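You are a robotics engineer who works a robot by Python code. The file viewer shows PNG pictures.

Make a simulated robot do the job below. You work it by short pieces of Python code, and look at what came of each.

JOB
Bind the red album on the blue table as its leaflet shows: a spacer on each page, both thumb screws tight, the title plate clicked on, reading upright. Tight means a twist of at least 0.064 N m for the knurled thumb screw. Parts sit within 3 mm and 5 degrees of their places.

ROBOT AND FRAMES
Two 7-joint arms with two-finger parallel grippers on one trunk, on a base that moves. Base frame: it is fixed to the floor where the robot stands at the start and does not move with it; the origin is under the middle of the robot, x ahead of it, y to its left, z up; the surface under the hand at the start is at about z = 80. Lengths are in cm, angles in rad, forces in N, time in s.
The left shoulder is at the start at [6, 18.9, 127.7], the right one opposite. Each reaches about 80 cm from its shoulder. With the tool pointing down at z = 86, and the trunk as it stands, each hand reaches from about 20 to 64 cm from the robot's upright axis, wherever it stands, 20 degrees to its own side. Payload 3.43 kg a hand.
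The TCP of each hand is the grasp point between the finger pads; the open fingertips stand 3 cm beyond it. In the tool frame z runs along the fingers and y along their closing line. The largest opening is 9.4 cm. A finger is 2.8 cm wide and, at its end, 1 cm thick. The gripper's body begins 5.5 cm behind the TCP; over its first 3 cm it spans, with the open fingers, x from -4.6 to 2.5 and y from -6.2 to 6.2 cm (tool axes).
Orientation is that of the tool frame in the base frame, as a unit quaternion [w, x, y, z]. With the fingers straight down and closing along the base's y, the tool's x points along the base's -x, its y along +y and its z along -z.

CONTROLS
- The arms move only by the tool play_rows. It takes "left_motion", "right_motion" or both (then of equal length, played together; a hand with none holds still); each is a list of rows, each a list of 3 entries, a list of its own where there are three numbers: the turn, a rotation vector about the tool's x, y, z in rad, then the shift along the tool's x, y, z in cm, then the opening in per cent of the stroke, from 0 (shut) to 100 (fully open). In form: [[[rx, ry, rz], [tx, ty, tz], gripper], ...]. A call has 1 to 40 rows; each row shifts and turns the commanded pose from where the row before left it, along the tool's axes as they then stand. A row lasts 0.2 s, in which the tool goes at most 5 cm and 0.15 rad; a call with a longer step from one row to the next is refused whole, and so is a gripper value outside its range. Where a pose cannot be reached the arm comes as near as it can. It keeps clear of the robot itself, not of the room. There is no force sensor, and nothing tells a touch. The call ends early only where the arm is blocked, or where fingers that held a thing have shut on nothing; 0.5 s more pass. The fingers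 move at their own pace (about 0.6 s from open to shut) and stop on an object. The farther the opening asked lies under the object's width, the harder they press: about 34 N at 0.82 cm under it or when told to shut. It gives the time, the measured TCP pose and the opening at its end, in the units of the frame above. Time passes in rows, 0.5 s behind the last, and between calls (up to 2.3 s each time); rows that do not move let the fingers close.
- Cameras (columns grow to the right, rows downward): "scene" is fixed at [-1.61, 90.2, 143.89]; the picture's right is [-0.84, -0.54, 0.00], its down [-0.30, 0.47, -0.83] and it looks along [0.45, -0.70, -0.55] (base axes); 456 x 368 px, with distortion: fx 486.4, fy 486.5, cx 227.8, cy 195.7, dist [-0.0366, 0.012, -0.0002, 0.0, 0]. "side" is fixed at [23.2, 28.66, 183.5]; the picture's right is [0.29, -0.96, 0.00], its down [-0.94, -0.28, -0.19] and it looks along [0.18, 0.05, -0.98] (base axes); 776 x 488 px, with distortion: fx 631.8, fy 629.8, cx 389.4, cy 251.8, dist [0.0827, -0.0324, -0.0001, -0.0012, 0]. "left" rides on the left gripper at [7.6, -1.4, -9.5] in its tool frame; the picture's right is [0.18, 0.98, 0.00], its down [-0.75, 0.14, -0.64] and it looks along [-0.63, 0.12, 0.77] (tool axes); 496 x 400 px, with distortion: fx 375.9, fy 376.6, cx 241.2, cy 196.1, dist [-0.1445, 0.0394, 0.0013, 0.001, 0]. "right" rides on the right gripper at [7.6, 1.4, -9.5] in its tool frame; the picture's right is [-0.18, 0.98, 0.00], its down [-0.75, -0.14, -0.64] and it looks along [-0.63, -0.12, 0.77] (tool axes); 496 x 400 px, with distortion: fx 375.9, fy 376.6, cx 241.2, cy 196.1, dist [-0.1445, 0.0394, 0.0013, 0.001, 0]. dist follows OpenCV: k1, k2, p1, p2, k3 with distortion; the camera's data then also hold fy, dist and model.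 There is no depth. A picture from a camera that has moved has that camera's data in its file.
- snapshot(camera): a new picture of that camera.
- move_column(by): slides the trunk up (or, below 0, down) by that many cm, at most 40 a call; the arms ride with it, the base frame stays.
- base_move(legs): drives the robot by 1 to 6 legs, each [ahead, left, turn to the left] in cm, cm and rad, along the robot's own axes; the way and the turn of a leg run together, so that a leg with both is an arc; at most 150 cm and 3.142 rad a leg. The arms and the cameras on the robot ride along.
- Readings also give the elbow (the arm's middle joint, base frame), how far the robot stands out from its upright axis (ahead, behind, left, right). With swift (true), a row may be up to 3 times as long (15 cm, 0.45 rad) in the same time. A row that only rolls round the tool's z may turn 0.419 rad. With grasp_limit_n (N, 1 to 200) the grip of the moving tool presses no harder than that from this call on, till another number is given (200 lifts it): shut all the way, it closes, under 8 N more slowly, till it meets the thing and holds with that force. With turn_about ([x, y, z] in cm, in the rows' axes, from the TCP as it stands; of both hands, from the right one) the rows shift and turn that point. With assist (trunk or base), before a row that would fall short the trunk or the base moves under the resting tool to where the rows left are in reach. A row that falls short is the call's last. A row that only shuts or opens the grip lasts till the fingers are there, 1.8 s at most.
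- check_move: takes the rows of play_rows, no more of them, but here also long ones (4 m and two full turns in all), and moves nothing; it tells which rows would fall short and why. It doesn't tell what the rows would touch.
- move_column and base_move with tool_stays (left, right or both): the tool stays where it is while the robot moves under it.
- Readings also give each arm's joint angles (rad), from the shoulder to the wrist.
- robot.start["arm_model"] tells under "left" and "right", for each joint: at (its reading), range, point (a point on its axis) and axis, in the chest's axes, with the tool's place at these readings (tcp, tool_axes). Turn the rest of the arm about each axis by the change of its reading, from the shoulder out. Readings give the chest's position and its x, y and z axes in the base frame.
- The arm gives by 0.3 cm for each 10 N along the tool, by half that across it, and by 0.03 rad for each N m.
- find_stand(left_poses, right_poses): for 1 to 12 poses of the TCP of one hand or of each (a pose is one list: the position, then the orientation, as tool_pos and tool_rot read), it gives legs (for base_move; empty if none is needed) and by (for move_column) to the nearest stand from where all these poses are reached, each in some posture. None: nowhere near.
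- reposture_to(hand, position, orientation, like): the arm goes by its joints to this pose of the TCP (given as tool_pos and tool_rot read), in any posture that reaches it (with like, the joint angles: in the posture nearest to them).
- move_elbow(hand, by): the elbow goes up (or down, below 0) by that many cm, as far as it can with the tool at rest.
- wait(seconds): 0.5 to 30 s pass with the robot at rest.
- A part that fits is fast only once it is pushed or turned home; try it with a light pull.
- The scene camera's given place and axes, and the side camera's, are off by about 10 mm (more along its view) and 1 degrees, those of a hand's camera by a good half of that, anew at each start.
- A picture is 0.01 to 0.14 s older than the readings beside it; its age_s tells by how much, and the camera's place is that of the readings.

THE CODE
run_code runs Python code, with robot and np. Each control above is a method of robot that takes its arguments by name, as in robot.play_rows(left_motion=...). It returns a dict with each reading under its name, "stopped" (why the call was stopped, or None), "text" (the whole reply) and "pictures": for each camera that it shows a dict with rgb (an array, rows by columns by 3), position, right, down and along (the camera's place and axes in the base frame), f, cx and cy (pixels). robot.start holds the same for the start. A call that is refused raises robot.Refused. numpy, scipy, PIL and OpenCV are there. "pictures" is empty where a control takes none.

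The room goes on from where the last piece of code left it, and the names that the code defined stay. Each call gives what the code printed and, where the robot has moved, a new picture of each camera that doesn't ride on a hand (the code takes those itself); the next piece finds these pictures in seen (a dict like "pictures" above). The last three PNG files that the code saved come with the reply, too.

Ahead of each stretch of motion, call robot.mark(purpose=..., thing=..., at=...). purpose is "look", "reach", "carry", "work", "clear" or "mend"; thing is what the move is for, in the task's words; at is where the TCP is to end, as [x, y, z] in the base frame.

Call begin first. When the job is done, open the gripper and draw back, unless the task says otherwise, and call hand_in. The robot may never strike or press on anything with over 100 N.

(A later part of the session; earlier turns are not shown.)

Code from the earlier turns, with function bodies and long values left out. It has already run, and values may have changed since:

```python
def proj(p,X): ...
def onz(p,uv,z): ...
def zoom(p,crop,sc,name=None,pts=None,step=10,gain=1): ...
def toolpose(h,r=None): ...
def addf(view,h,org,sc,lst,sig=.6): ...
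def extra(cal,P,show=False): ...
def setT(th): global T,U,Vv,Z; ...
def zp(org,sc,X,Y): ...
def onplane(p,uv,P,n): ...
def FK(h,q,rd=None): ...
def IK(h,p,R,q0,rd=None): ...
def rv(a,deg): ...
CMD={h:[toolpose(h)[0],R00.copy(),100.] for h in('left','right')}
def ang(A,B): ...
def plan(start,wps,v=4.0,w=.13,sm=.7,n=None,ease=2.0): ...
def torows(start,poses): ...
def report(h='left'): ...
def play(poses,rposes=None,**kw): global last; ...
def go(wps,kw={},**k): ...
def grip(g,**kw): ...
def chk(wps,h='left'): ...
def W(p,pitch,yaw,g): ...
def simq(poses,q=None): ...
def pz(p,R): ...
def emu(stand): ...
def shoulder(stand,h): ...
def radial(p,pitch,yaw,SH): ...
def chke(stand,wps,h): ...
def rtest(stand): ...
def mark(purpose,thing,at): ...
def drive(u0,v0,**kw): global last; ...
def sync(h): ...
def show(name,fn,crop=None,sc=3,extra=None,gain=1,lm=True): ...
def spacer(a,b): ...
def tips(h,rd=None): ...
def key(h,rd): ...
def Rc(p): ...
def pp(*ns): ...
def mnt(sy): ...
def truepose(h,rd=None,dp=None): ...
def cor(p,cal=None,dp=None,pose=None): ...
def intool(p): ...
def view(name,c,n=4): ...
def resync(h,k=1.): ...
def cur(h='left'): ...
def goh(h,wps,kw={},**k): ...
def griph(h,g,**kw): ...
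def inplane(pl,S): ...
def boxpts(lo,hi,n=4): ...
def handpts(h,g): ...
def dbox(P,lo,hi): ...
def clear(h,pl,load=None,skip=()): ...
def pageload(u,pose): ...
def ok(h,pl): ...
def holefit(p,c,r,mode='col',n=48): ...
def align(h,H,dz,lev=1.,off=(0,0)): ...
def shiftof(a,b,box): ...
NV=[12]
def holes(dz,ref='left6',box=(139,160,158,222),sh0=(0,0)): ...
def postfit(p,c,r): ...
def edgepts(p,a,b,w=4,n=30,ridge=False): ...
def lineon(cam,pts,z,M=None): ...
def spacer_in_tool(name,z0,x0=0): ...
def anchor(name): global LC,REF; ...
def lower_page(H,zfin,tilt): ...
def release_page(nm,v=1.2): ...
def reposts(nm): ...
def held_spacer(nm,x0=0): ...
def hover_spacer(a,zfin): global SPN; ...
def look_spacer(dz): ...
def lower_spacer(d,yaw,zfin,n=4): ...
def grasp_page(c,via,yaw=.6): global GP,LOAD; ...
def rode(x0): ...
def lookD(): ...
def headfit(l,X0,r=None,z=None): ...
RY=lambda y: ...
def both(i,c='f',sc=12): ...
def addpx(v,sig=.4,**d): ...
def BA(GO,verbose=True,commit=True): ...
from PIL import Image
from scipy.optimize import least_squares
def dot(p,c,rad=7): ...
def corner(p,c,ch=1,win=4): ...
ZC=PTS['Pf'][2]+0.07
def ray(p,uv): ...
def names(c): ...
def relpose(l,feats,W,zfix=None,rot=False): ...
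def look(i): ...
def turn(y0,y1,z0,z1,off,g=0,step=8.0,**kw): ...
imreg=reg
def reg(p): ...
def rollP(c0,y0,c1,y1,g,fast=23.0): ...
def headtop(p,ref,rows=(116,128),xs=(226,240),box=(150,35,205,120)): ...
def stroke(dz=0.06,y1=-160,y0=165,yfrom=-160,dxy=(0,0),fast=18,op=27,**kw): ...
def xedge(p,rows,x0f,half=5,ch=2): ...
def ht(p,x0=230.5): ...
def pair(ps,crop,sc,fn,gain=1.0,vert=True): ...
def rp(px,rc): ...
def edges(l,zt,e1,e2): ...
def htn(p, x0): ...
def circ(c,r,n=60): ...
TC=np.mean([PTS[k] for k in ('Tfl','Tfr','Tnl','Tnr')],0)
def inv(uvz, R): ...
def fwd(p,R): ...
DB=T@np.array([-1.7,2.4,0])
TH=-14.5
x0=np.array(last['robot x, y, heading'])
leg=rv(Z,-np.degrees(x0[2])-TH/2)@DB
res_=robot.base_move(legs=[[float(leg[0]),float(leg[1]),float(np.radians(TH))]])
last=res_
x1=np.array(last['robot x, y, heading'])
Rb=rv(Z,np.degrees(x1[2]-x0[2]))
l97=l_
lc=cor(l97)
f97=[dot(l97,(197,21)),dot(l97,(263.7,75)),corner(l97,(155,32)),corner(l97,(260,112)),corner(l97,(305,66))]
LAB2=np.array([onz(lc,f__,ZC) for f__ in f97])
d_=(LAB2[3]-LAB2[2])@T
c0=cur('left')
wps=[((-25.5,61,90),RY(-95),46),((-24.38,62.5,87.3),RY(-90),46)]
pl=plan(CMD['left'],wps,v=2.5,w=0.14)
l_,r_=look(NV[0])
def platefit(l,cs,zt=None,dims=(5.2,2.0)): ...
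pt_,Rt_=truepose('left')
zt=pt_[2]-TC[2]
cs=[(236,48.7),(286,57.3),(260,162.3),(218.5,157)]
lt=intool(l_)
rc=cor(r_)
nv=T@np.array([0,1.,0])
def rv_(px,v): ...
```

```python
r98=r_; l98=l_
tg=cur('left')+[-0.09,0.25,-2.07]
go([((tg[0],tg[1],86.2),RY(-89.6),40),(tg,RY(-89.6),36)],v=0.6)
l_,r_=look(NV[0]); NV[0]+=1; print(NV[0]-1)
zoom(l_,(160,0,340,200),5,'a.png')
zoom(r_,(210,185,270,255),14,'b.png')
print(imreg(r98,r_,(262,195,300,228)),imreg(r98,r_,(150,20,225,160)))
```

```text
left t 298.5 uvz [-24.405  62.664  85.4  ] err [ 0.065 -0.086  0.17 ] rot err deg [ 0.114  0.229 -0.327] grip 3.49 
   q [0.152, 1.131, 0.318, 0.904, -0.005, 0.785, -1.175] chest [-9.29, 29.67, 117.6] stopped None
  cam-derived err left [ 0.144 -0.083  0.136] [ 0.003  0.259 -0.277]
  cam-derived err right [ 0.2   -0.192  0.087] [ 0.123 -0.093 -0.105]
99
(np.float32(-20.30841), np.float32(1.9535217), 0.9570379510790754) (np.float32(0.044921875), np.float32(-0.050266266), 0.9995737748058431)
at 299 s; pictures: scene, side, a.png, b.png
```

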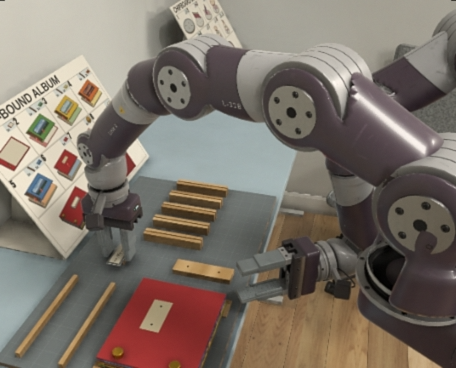

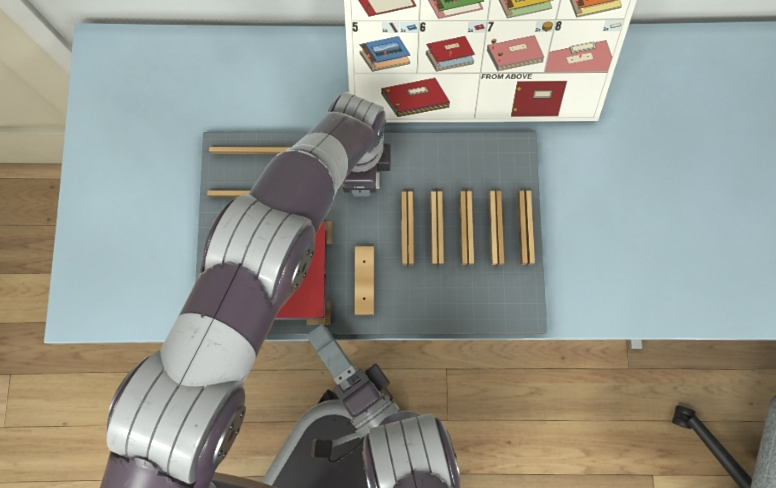

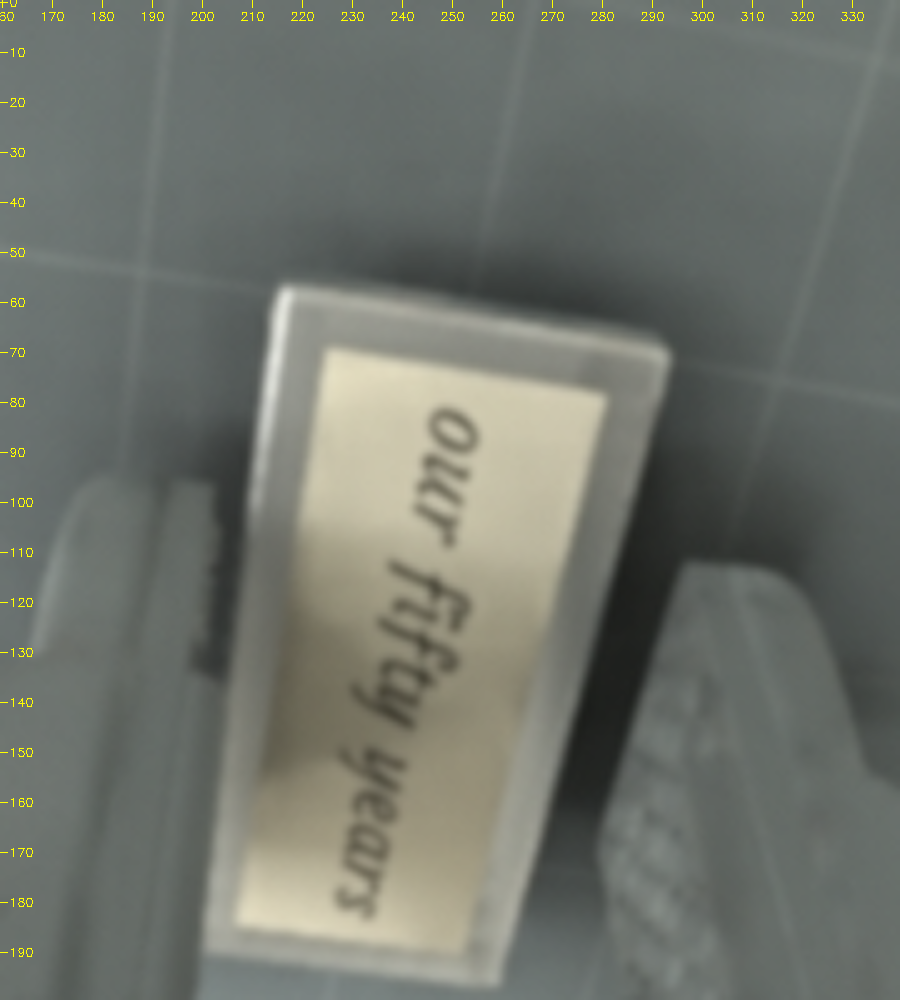

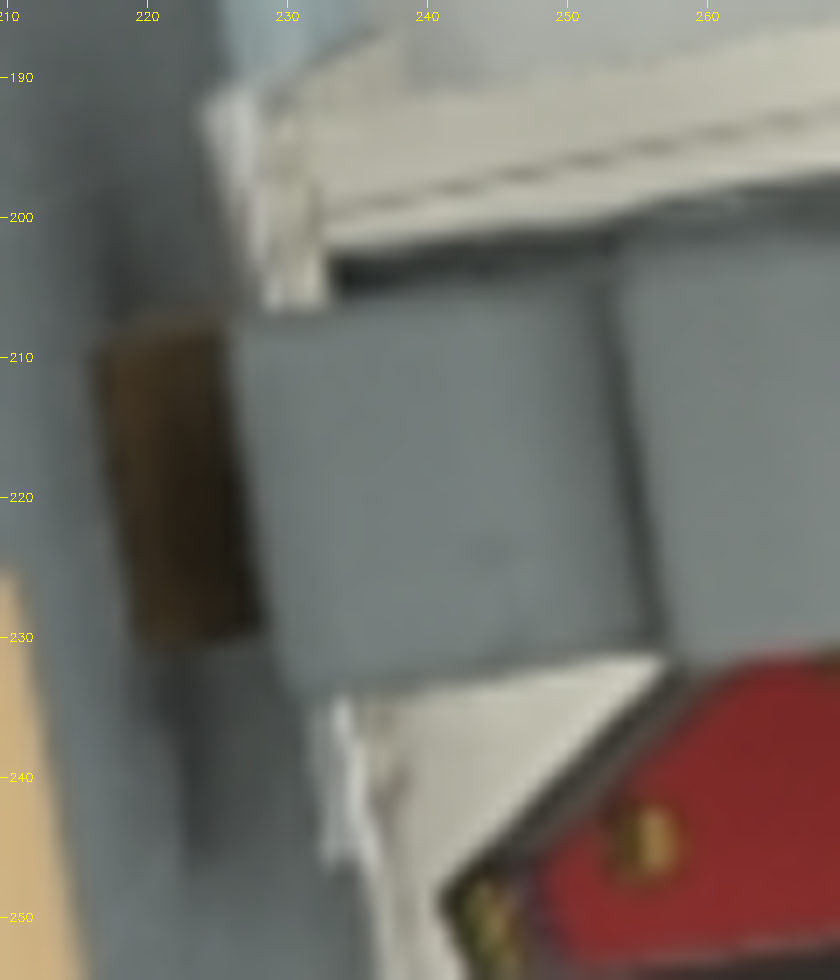

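```python
cs=[(224.7,69),(281,78.5),(253,191),(206.5,184.5)]
print(platefit(l_,cs,2.8),platefit(l_,cs))
grip(0,grasp_limit_n=25)
l_,r_=look(NV[0]); NV[0]+=1; print(NV[0]-1)
print(platefit(l_,cs,2.8),platefit(l_,cs))
zoom(l_,(160,0,340,200),5,'a.png')
zoom(r_,(210,185,270,255),14,'b.png')
```

```text
(array([ 0.009, -0.155,  2.8  , -0.006,  5.321,  2.033]), np.float64(0.013305561223264694)) (array([ 0.184, -0.189,  2.51 , -0.005,  5.2  ,  1.987]), np.float64(0.013000661392410321))
left t 299.3 uvz [-24.291  62.661  85.53 ] err [ 0.179 -0.089  0.3  ] rot err deg [-0.046  0.252 -0.327] grip 2.71 
   q [0.152, 1.131, 0.318, 0.904, -0.005, 0.789, -1.176] chest [-9.29, 29.68, 117.61] stopped None
  cam-derived err left [ 0.081 -0.216  0.252] [-0.091  0.272 -0.363]
  cam-derived err right [ 0.19  -0.188  0.088] [ 0.126 -0.096 -0.099]
100
(array([ 0.06 , -0.062,  2.8  , -0.375,  5.284,  2.037]), np.float64(0.011074520348695736)) (array([ 0.18 , -0.087,  2.598, -0.375,  5.2  ,  2.005]), np.float64(0.010901549766452492))
at 299 s; pictures: scene, side, a.png, b.png
```

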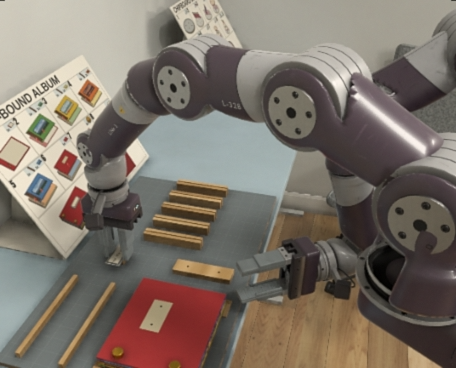

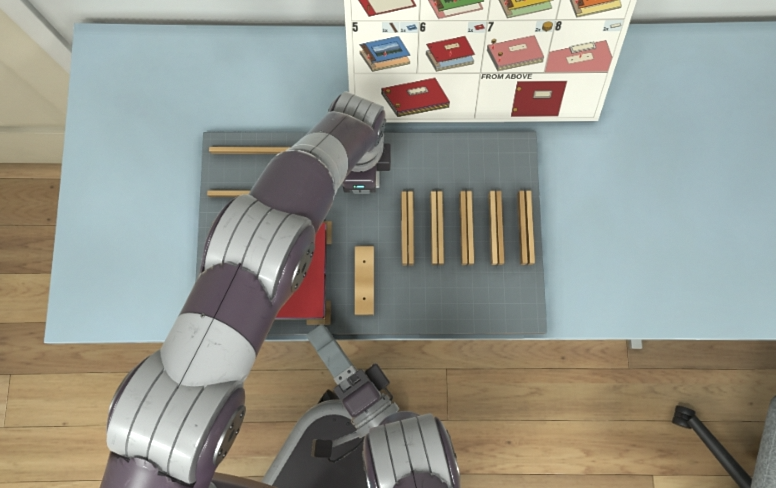

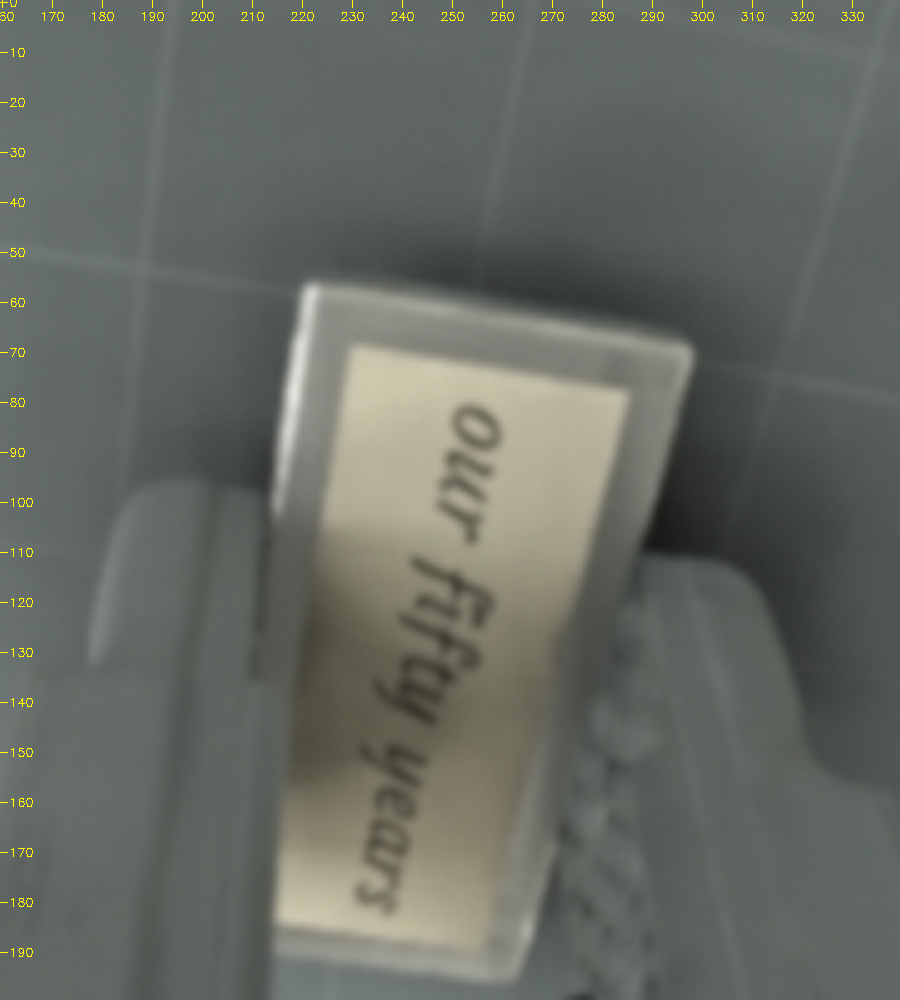

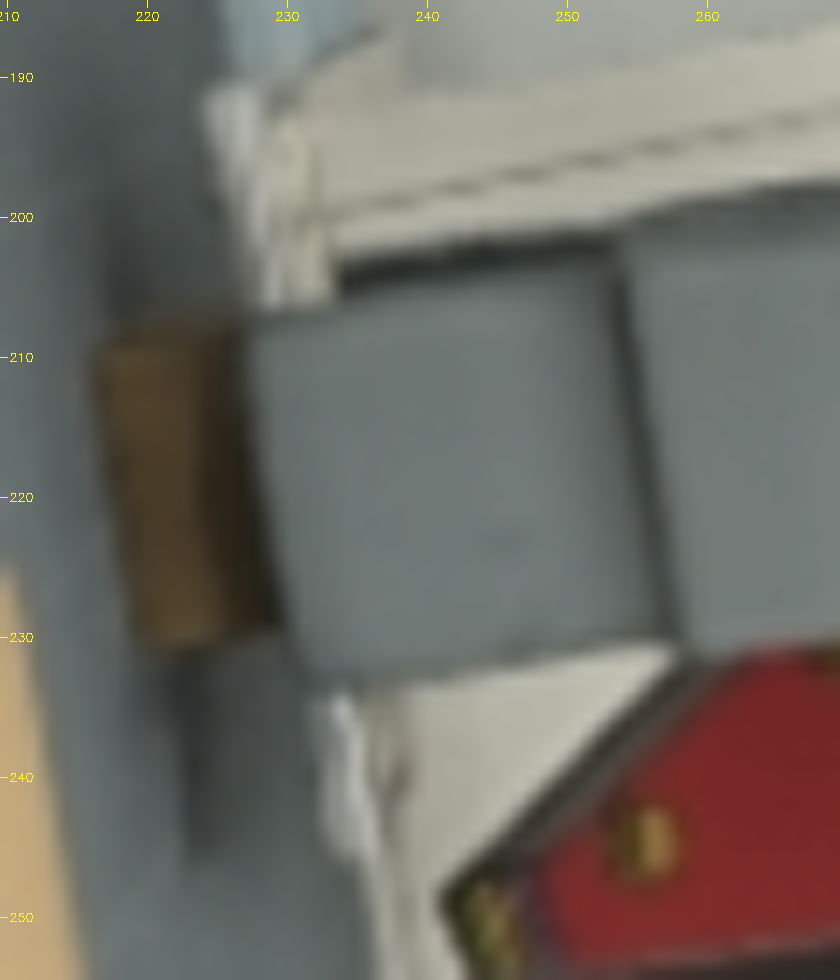

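```python
c0=cur('left')
wps=[((c0[0],c0[1]-0.1,87.8),RY(-89.6),0),((-26.3,61,89.8),RY(-89.7),0),((-36.3,51,90),RY(-90),0),((-37.8,49.55,88.4),RY(-90),0)]
pl=plan(CMD['left'],wps,v=2.0,w=0.14); print(len(pl)); ok('left',pl)
mark('carry','title plate',(-37.8,49.55,86.8))
play(pl)
l_,r_=look(NV[0]); NV[0]+=1; print(NV[0]-1)
cs=[(229.5,68.5),(285.5,77.7),(256,189.5),(211,184)]
print(platefit(l_,cs,2.8))
zoom(l_,(160,0,340,200),5,'a.png')
zoom(r_,(175,0,265,115),9,'b.png')
```

```text
14
every row is in reach
left t 302.5 uvz [-37.787  49.488  88.36 ] err [ 0.013 -0.062 -0.04 ] rot err deg [ 0.068 -0.092 -0.592] grip 2.71 
   q [0.361, 0.513, 0.695, 1.611, 0.0, 0.319, -1.396] chest [-9.49, 29.67, 117.41] stopped None
  cam-derived err left [ 0.132 -0.024 -0.055] [ 0.092  0.132 -0.416]
  cam-derived err right [ 0.212 -0.185  0.087] [ 0.122 -0.086 -0.101]
101
(array([ 0.096,  0.014,  2.8  , -0.287,  5.241,  2.007]), np.float64(0.021139840251051967))
at 302 s; pictures: scene, side, a.png, b.png
```

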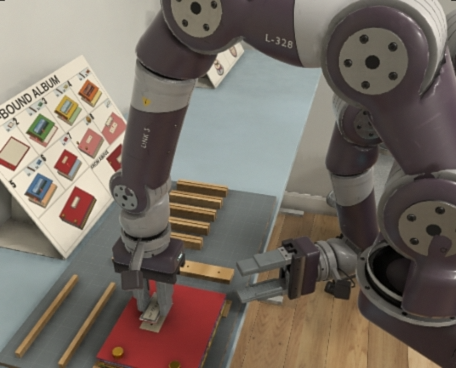

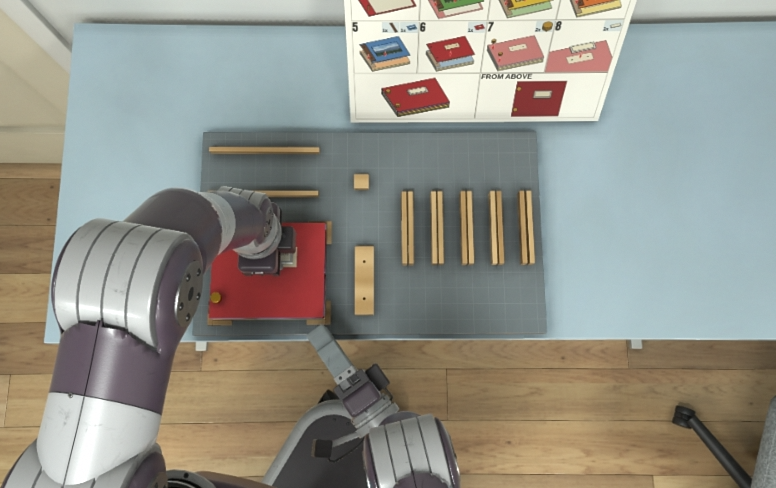

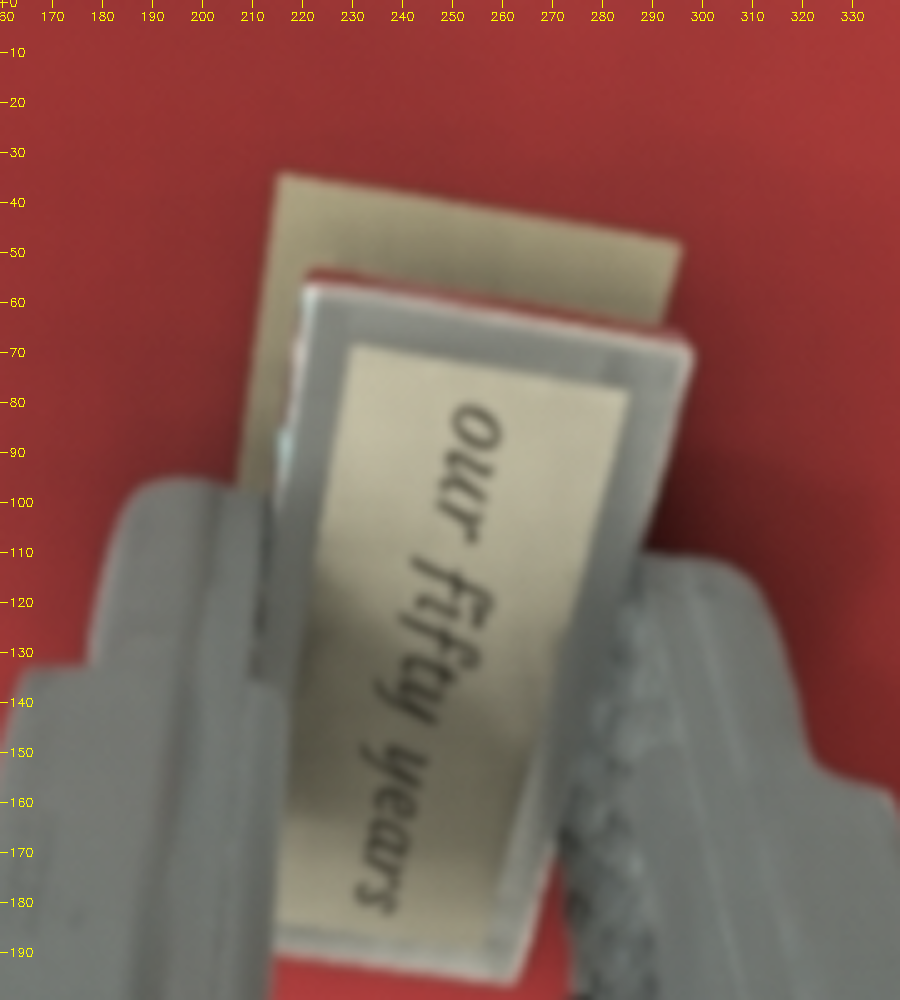

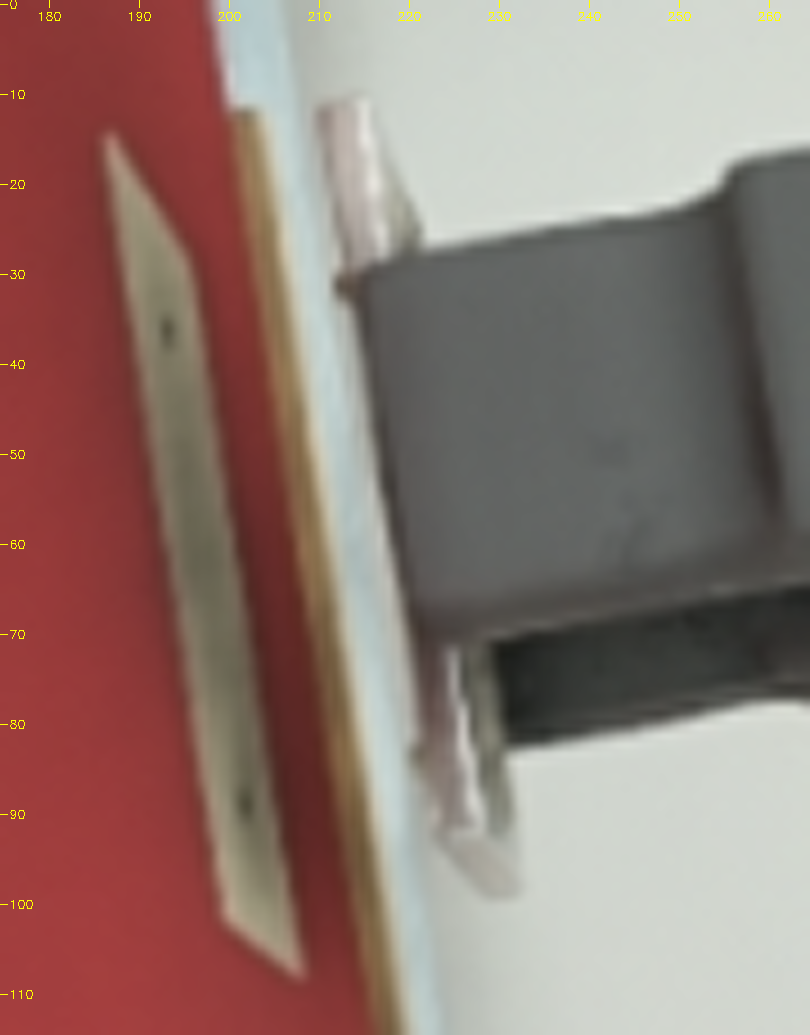

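```python
r101=r_; l101=l_
rc=cor(r_)
def rv_(px,v): return onplane(rc,px,T@np.array([0,v,0]),nv)@T
h1=dot(r_,(193,36.3),2.5);h2=dot(r_,(201.8,88.7),2.5); print(h1,h2)
print('holes',rv_((193.1,36.3),49.52),rv_((201.8,88.7),49.52))
print('label near corners',rv_((185.8,13.3),47.92),rv_((199.3,102),47.92))
lt=intool(l_)
c1=corner(l_,(215.3,34)); c2=corner(l_,(296,48.3)); print(c1,c2)
def fieldfit(l,zt,c1,c2,n=(0.15,0.9),L1=45,L2=12):
    lt=intool(l); l2=dict(l); g_=l['rgb'][:,:,1].astype(float); l2['rgb']=np.dstack([g_]*3)
    A=onz(lt,c1,zt);B=onz(lt,c2,zt)
    def e(a,b,n=12): return np.array([onz(lt,q,zt) for q in edgepts(l2,np.array(a),np.array(b),w=3,n=n)])
    E0=e(c1+(c2-c1)*.08,c1+(c2-c1)*.92)
    d1=proj(lt,A-[1,0,0])[0]-c1; d1/=np.linalg.norm(d1); d2=proj(lt,B-[1,0,0])[0]-c2; d2/=np.linalg.norm(d2)
    E1=e(c1+d1*4,c1+d1*L1); E2=e(c2+d2*3,c2+d2*L2,5)
    return np.polyfit(E0[:,1],E0[:,0],1),np.polyfit(E1[:,0]-3,E1[:,1],1),E2.mean(0)
for zt in (4.6,4.7): print(zt,fieldfit(l_,zt,c1,c2))
for dv in (0,0.1):
    print('pegs',rv_((212.3,31.3),49.52+dv),rv_((220.5,83.5),49.52+dv))
    print('plate near bottom corners',rv_((209.5,11.3),48.12+dv),rv_((222.7,93),48.12+dv),'top',rv_((214,10.2),48.12+dv),rv_((227,92),48.12+dv),'far right',rv_((228.7,99.7),50.92+dv))
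zoom(r_,(205,5,235,45),22,'a.png',step=5); zoom(r_,(210,65,240,105),22,'b.png',step=5)
```

```text
[193.181  36.498] [201.91   88.662]
holes [-39.719  49.52   83.762] [-35.744  49.52   83.8  ]
label near corners [-40.862  47.92   83.772] [-34.507  47.92   83.751]
[215.396  34.259] [295.907  48.54 ]
4.6 (array([0.006, 3.27 ]), array([-0.004, -1.677]), array([2.961, 1.494, 4.6  ]))
4.7 (array([0.006, 3.239]), array([-0.004, -1.677]), array([2.929, 1.516, 4.7  ]))
pegs [-39.798  49.52   85.232] [-35.866  49.52   85.228]
plate near bottom corners [-40.731  48.12   85.42 ] [-34.866  48.12   85.44 ] top [-40.743  48.12   85.745] [-34.88   48.12   85.747] far right [-34.844  50.92   85.494]
pegs [-39.835  49.62   85.22 ] [-35.889  49.62   85.216]
plate near bottom corners [-40.774  48.22   85.408] [-34.886  48.22   85.428] top [-40.786  48.22   85.734] [-34.901  48.22   85.736] far right [-34.862  51.02   85.483]
at 302 s; pictures: a.png, b.png
```

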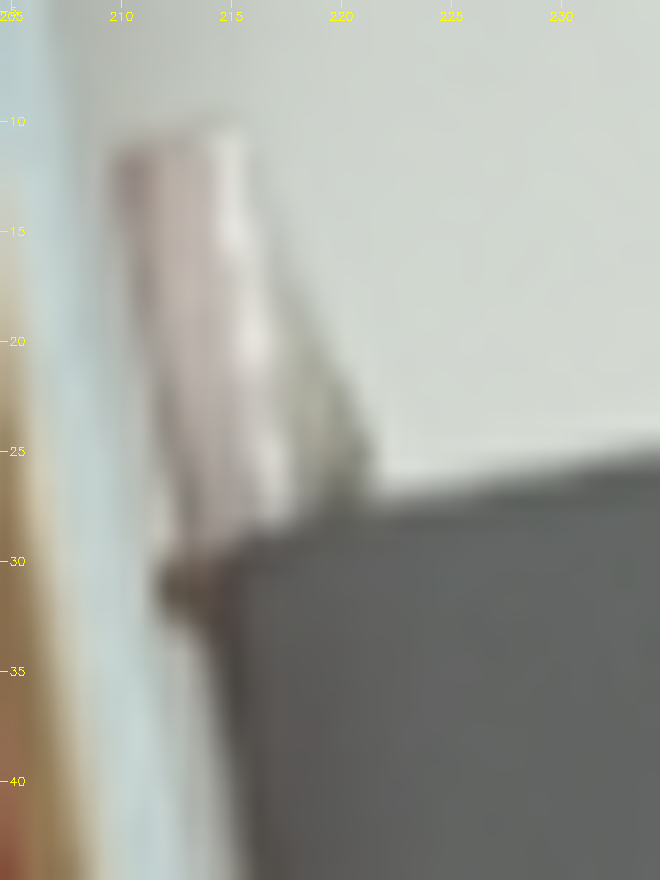

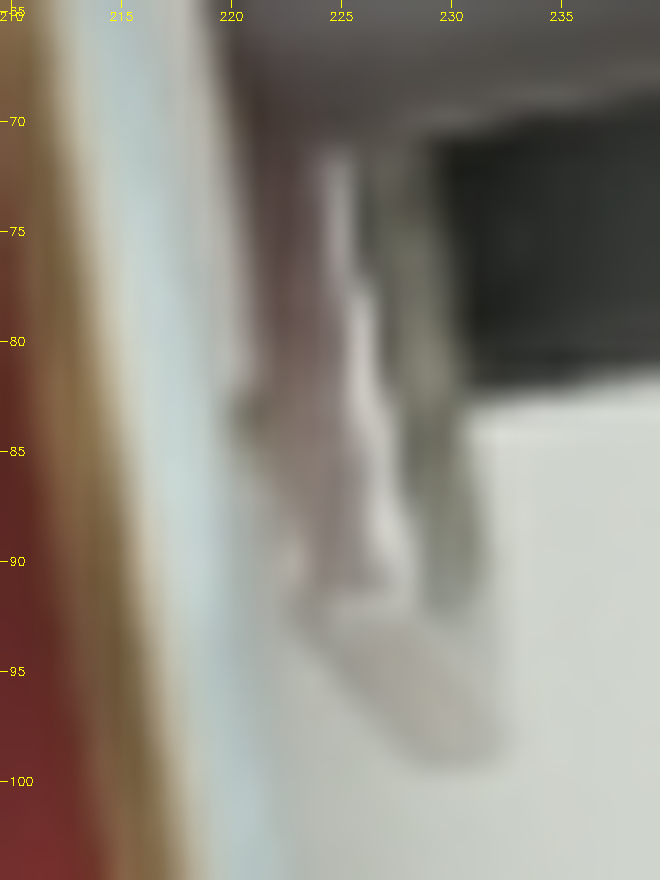

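```python
tg=cur('left')+[0.12,-0.06,-1.3]
go([((tg[0],tg[1],87.8),RY(-90),0),(tg,RY(-90),0)],v=0.5)
l_,r_=look(NV[0]); NV[0]+=1; print(NV[0]-1)
rc=cor(r_)
s_=imreg(r101,r_,(235,10,290,88)); s0=imreg(r101,r_,(100,10,180,110)); print(s_,s0)
pg=rv_(np.array((212.3,31.3))+np.array(s_[:2])-np.array(s0[:2]),49.52); print(pg)
zoom(l_,(190,30,320,130),7,'a.png')
zoom(r_,(175,0,245,115),9,'b.png')
```

```text
left t 303.8 uvz [-37.47   49.362  87.18 ] err [ 0.21  -0.128  0.08 ] rot err deg [ 0.068 -0.092 -0.592] grip 2.71 
   q [0.356, 0.543, 0.705, 1.593, -0.002, 0.298, -1.391] chest [-9.5, 29.66, 117.41] stopped None
  cam-derived err left [ 0.119 -0.087  0.297] [ 0.073  0.107 -0.461]
  cam-derived err right [ 0.199 -0.191  0.087] [ 0.124 -0.09  -0.099]
102
(np.float32(-16.3694), np.float32(4.450742), 0.9937324805905611) (np.float32(0.017936707), np.float32(-0.14696789), 0.9988675207588674)
[-39.712  49.52   83.974]
at 304 s; pictures: scene, side, a.png, b.png
```

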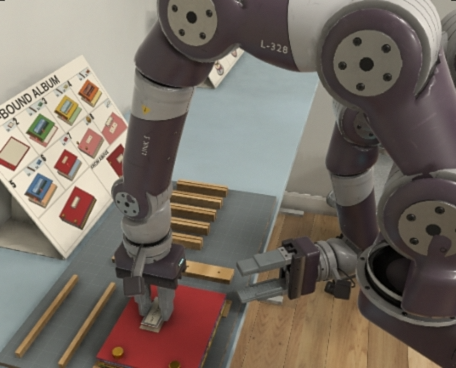

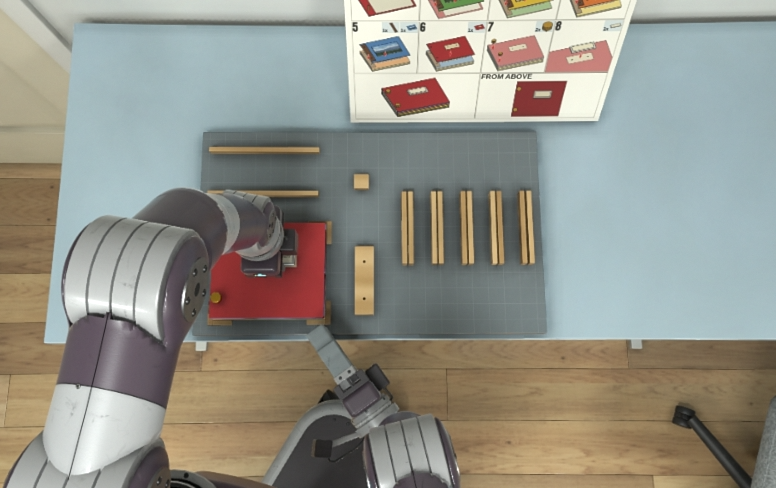

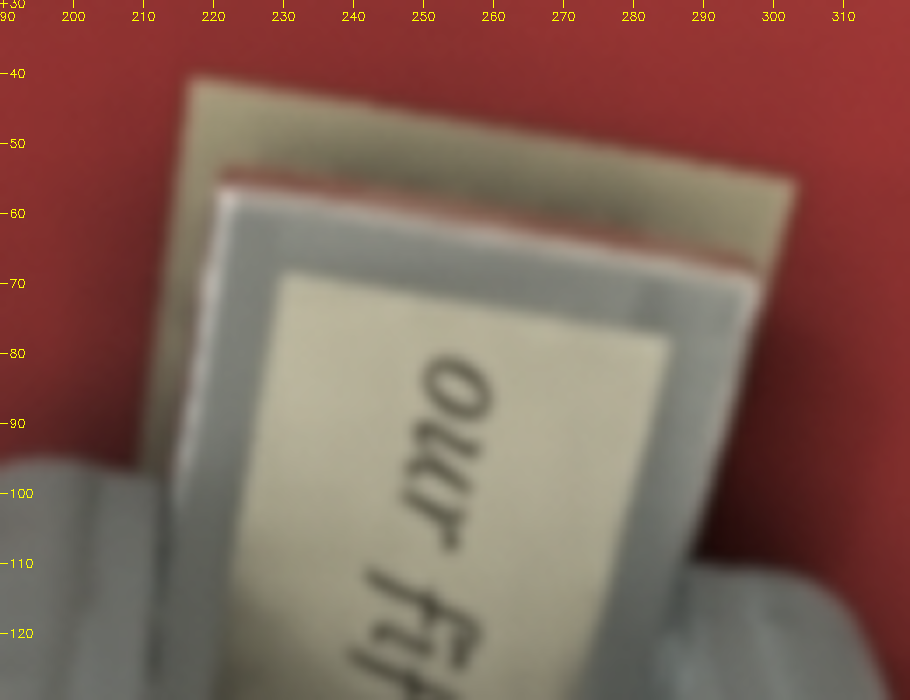

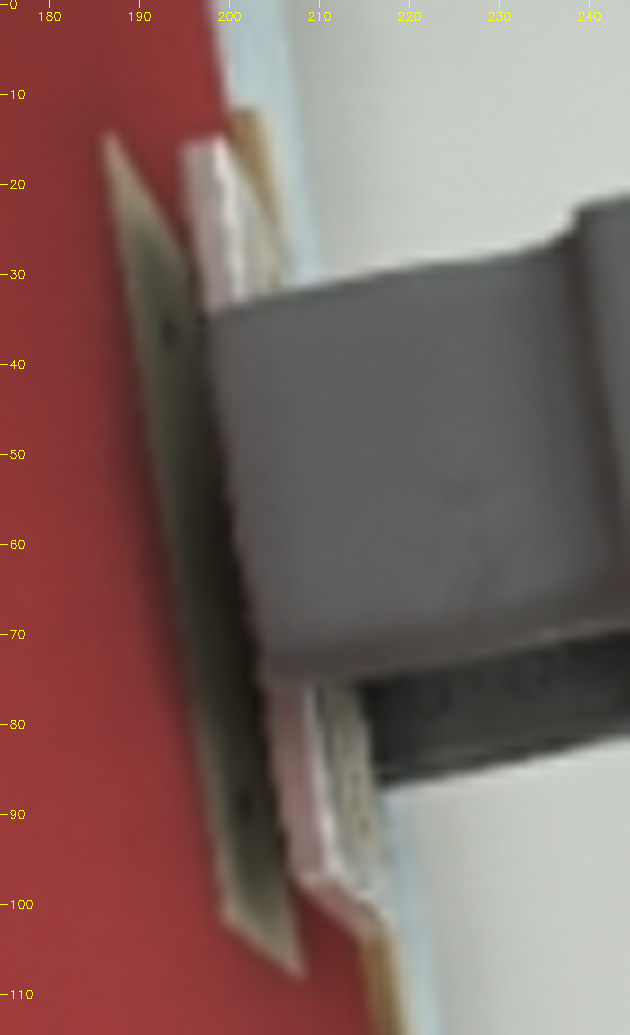

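```python
r102=r_; l102=l_
print('plate near bottom corners',rv_((194.3,15.7),48.12),rv_((207.3,98),48.12),'field',rv_((185.8,13.3),47.92),rv_((199.3,102),47.92))
c1=corner(l_,(216.5,40.3)); c2=corner(l_,(303.5,55.3)); print(c1,c2)
for zt in (3.45,3.55): print(zt,fieldfit(l_,zt,c1,c2,L2=9))
```

```text
plate near bottom corners [-40.653  48.12   84.308] [-34.722  48.12   84.316] field [-40.869  47.92   83.77 ] [-34.512  47.92   83.749]
[216.784  40.754] [303.364  55.735]
3.45 (array([0.006, 3.405]), array([-0.007, -1.586]), array([3.177, 1.579, 3.45 ]))
3.55 (array([0.006, 3.373]), array([-0.007, -1.585]), array([3.143, 1.603, 3.55 ]))
at 304 s; pictures: none, as the robot has not moved
```

```python
tg=cur('left')+[0,0,-0.7]
mark('work','title plate',tg-[0,0,0.4])
go([(tg,RY(-90),0)],v=0.2)
l_,r_=look(NV[0]); NV[0]+=1; print(NV[0]-1)
def state(l_,r_):
    s_=imreg(r102,r_,(222,15,280,92)); s0=imreg(r102,r_,(60,10,110,110)); s1=imreg(r102,r_,(140,5,175,110))
    print('hand down',round(-(s_[0]-s0[0])/13.3,3),'lat px',round(s_[1]+0.175*s_[0],2),'cover near edge px',np.round(np.array(s1[:2])-np.array(s0[:2]),2))
    print('plate in fingers',np.round(imreg(l102,l_,(232,76,275,125)),2))
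    zoom(l_,(190,30,320,130),7,'a.png'); zoom(r_,(175,0,245,115),9,'b.png')
state(l_,r_)
```

```text
left t 305.1 uvz [-37.526  49.452  86.95 ] err [ 0.154 -0.038  0.55 ] rot err deg [ 0.     0.    -0.431] grip 2.71 
   q [0.354, 0.564, 0.705, 1.578, -0.007, 0.297, -1.384] chest [-9.54, 29.65, 117.42] stopped None
  cam-derived err left [ 0.072 -0.029  0.453] [-0.187  0.174 -0.417]
  cam-derived err right [ 0.203 -0.213  0.102] [ 0.145 -0.087 -0.1  ]
103
hand down 0.526 lat px 1.17 cover near edge px [-0.18  2.29]
plate in fingers [-0.01  0.    1.  ]
at 305 s; pictures: scene, side, a.png, b.png
```

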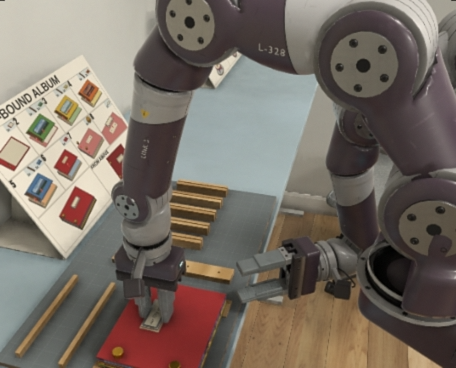

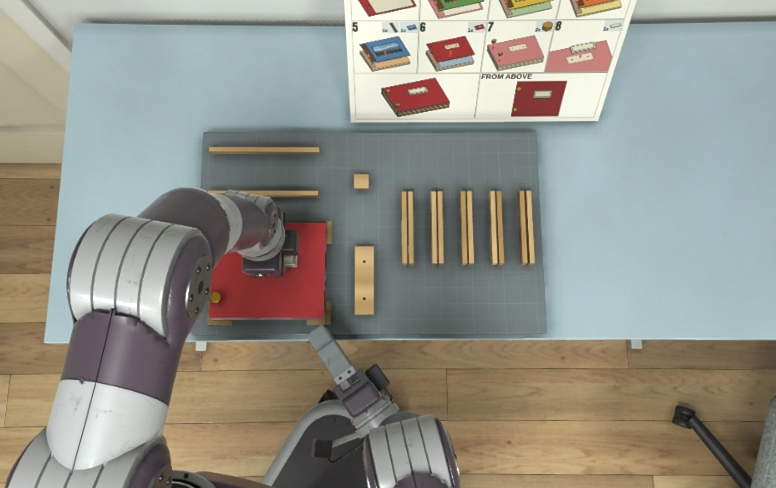

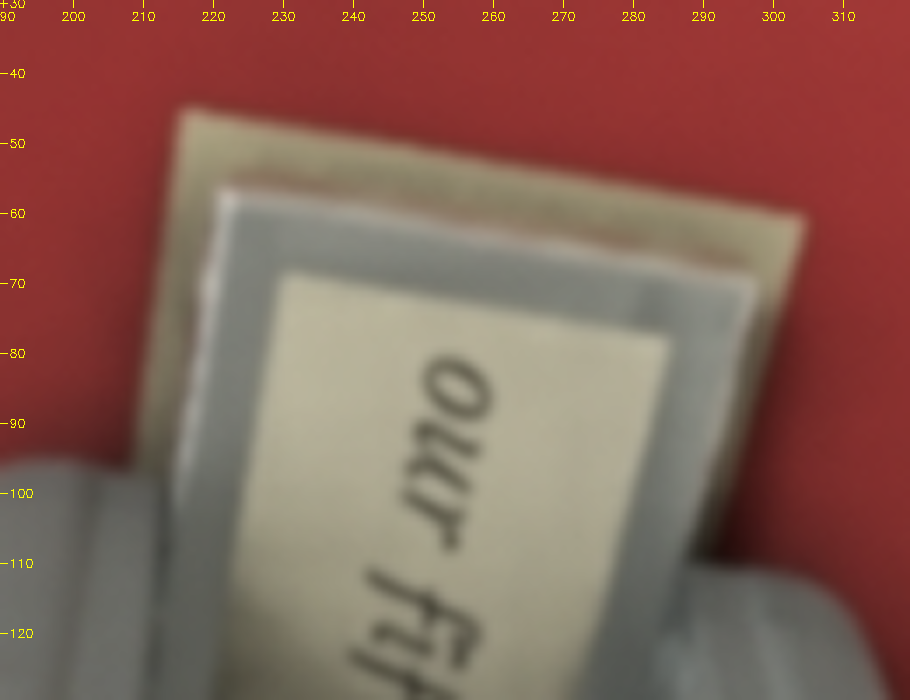

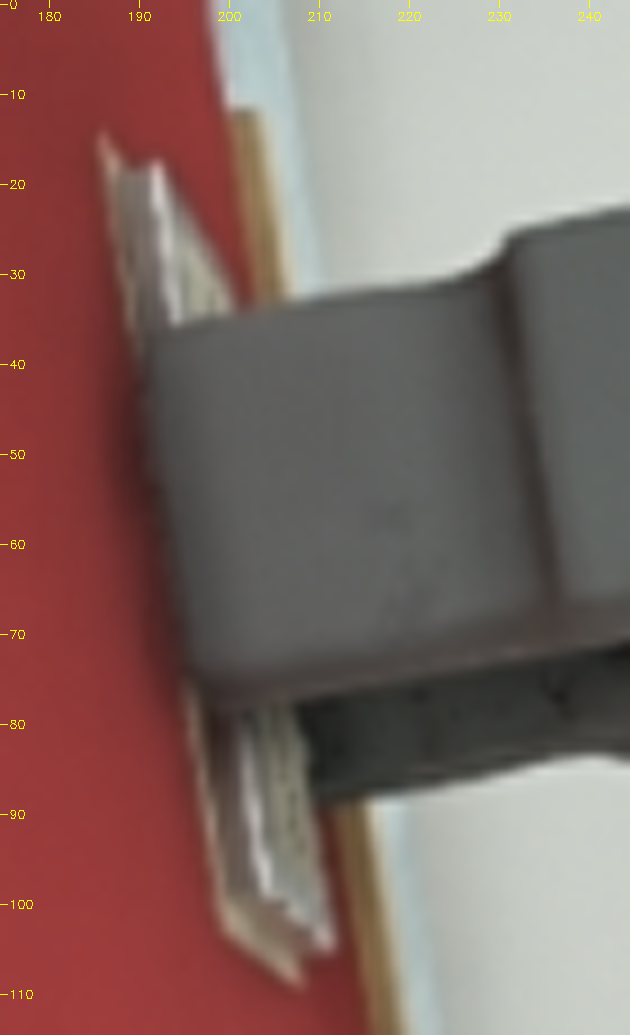

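```python
l103,r103=l_,r_
tg=cur('left')+[0,0,-0.42]
go([(tg,RY(-90),0)],v=0.15)
l_,r_=look(NV[0]); NV[0]+=1; print(NV[0]-1)
state(l_,r_)
for ll in (l103,l_):
    c1=corner(ll,(215.3,45)); c2=corner(ll,(304.7,60.5)); print(c1,c2,fieldfit(ll,2.95,c1,c2,L2=9))
```

```text
left t 306.2 uvz [-37.52   49.471  86.91 ] err [ 0.16  -0.019  0.93 ] rot err deg [ 0.092  0.068 -0.5  ] grip 2.71 
   q [0.354, 0.567, 0.705, 1.574, -0.009, 0.295, -1.382] chest [-9.53, 29.63, 117.45] stopped None
  cam-derived err left [0.049 0.093 0.721] [-0.058  0.288 -0.367]
  cam-derived err right [ 0.323 -0.179  0.067] [ 0.168 -0.181 -0.017]
104
hand down 0.593 lat px 1.41 cover near edge px [-0.36  3.33]
plate in fingers [0.06 0.16 1.  ]
[215.704  45.106] [304.558  60.736] (array([0.003, 3.391]), array([-0.002, -1.615]), array([3.173, 1.554, 2.95 ]))
[215.512  45.367] [304.504  60.809] (array([0.005, 3.387]), array([-0.002, -1.617]), array([3.17 , 1.554, 2.95 ]))
at 306 s; pictures: scene, side, a.png, b.png
```

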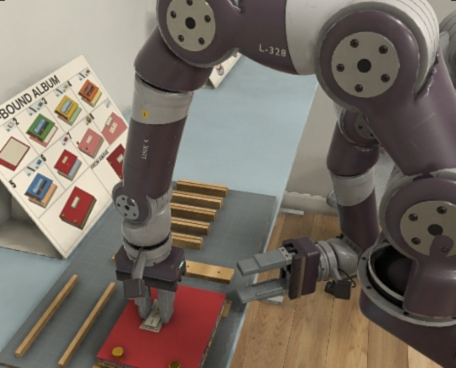

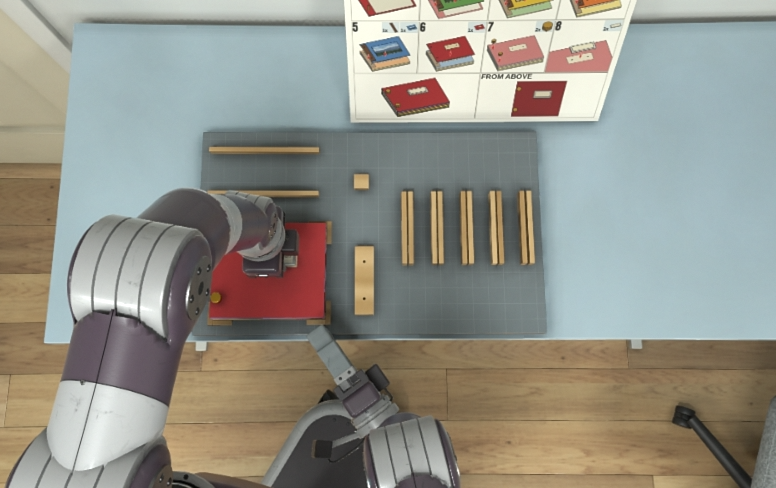

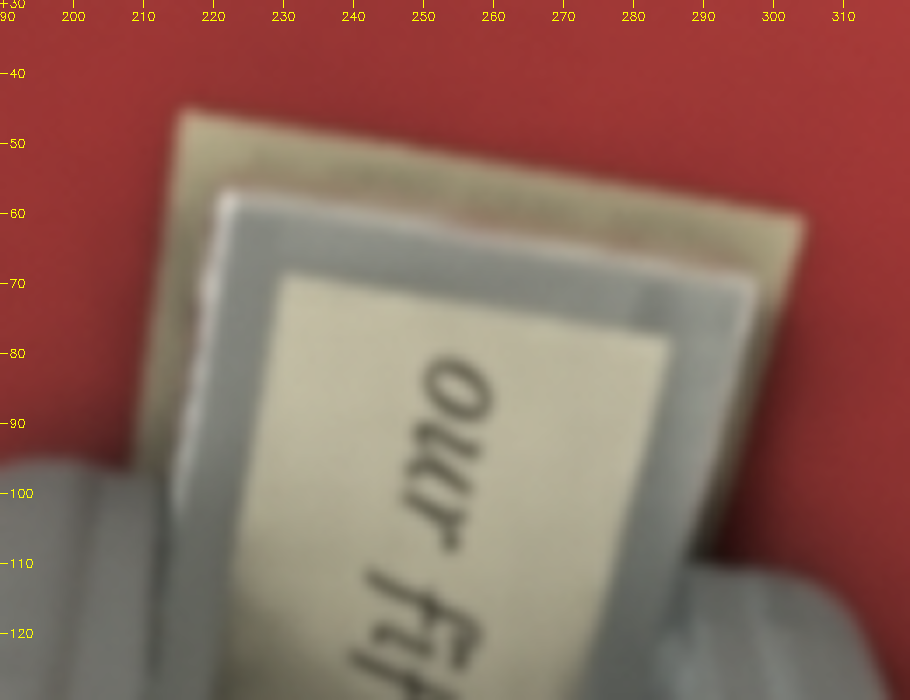

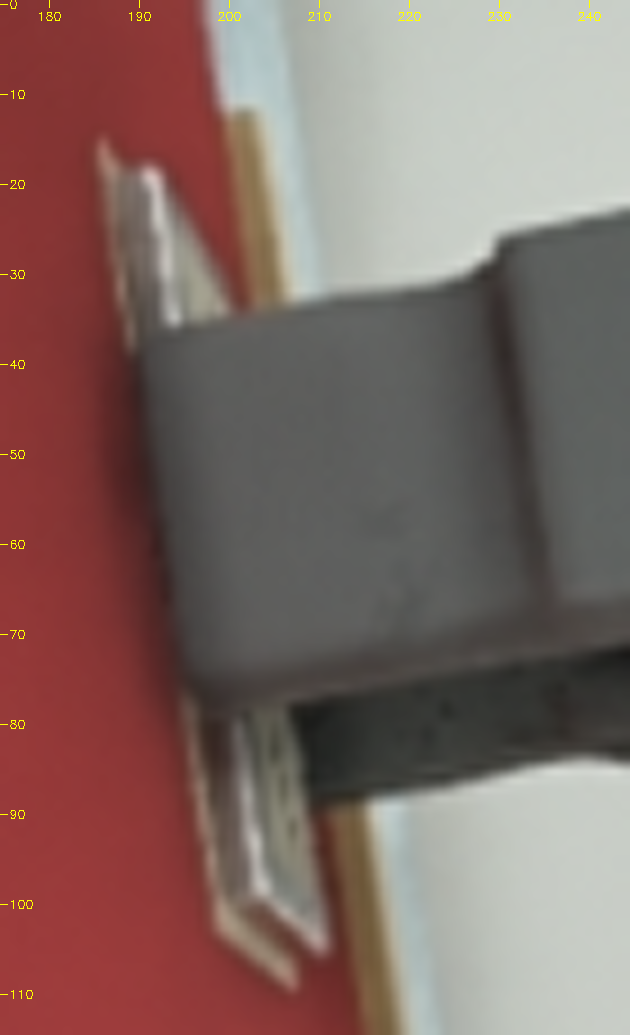

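```python
l104,r104=l_,r_
c0=cur('left')
mark('work','title plate',(c0[0],c0[1],87.05))
go([((c0[0],c0[1],86.6),RY(-90),0)],v=0.25)
go([((c0[0],c0[1],87.05),RY(-90),0)],kw=dict(grasp_limit_n=4),v=0.15)
l_,r_=look(NV[0]); NV[0]+=1; print(NV[0]-1)
state(l_,r_)
c1=corner(l_,(215.3,45)); c2=corner(l_,(304.7,60.5)); print(c1,c2)
pair([r104,r_],(100,0,250,175),3,'c.png',1.2,False)
```

```text
left t 307.3 uvz [-37.638  49.496  86.88 ] err [0.042 0.006 0.28 ] rot err deg [ 0.   0.  -0.5] grip 2.71 
   q [0.358, 0.56, 0.707, 1.581, -0.002, 0.291, -1.393] chest [-9.47, 29.69, 117.44] stopped None
left t 308.7 uvz [-37.595  49.431  87.17 ] err [ 0.085 -0.059  0.12 ] rot err deg [-0.184 -0.137 -0.34 ] grip 2.77 
   q [0.358, 0.548, 0.705, 1.59, 0.005, 0.297, -1.398] chest [-9.46, 29.72, 117.45] stopped None
  cam-derived err left [ 0.052 -0.156  0.226] [-0.108  0.011 -0.307]
  cam-derived err right [ 0.375 -0.146  0.114] [ 0.1   -0.184  0.031]
105
hand down 0.169 lat px -0.27 cover near edge px [10.14  7.91]
plate in fingers [ 0.09 -0.58  1.  ]
[215.697  44.575] [304.026  60.23 ]
at 309 s; pictures: scene, side, a.png, b.png, c.png
```

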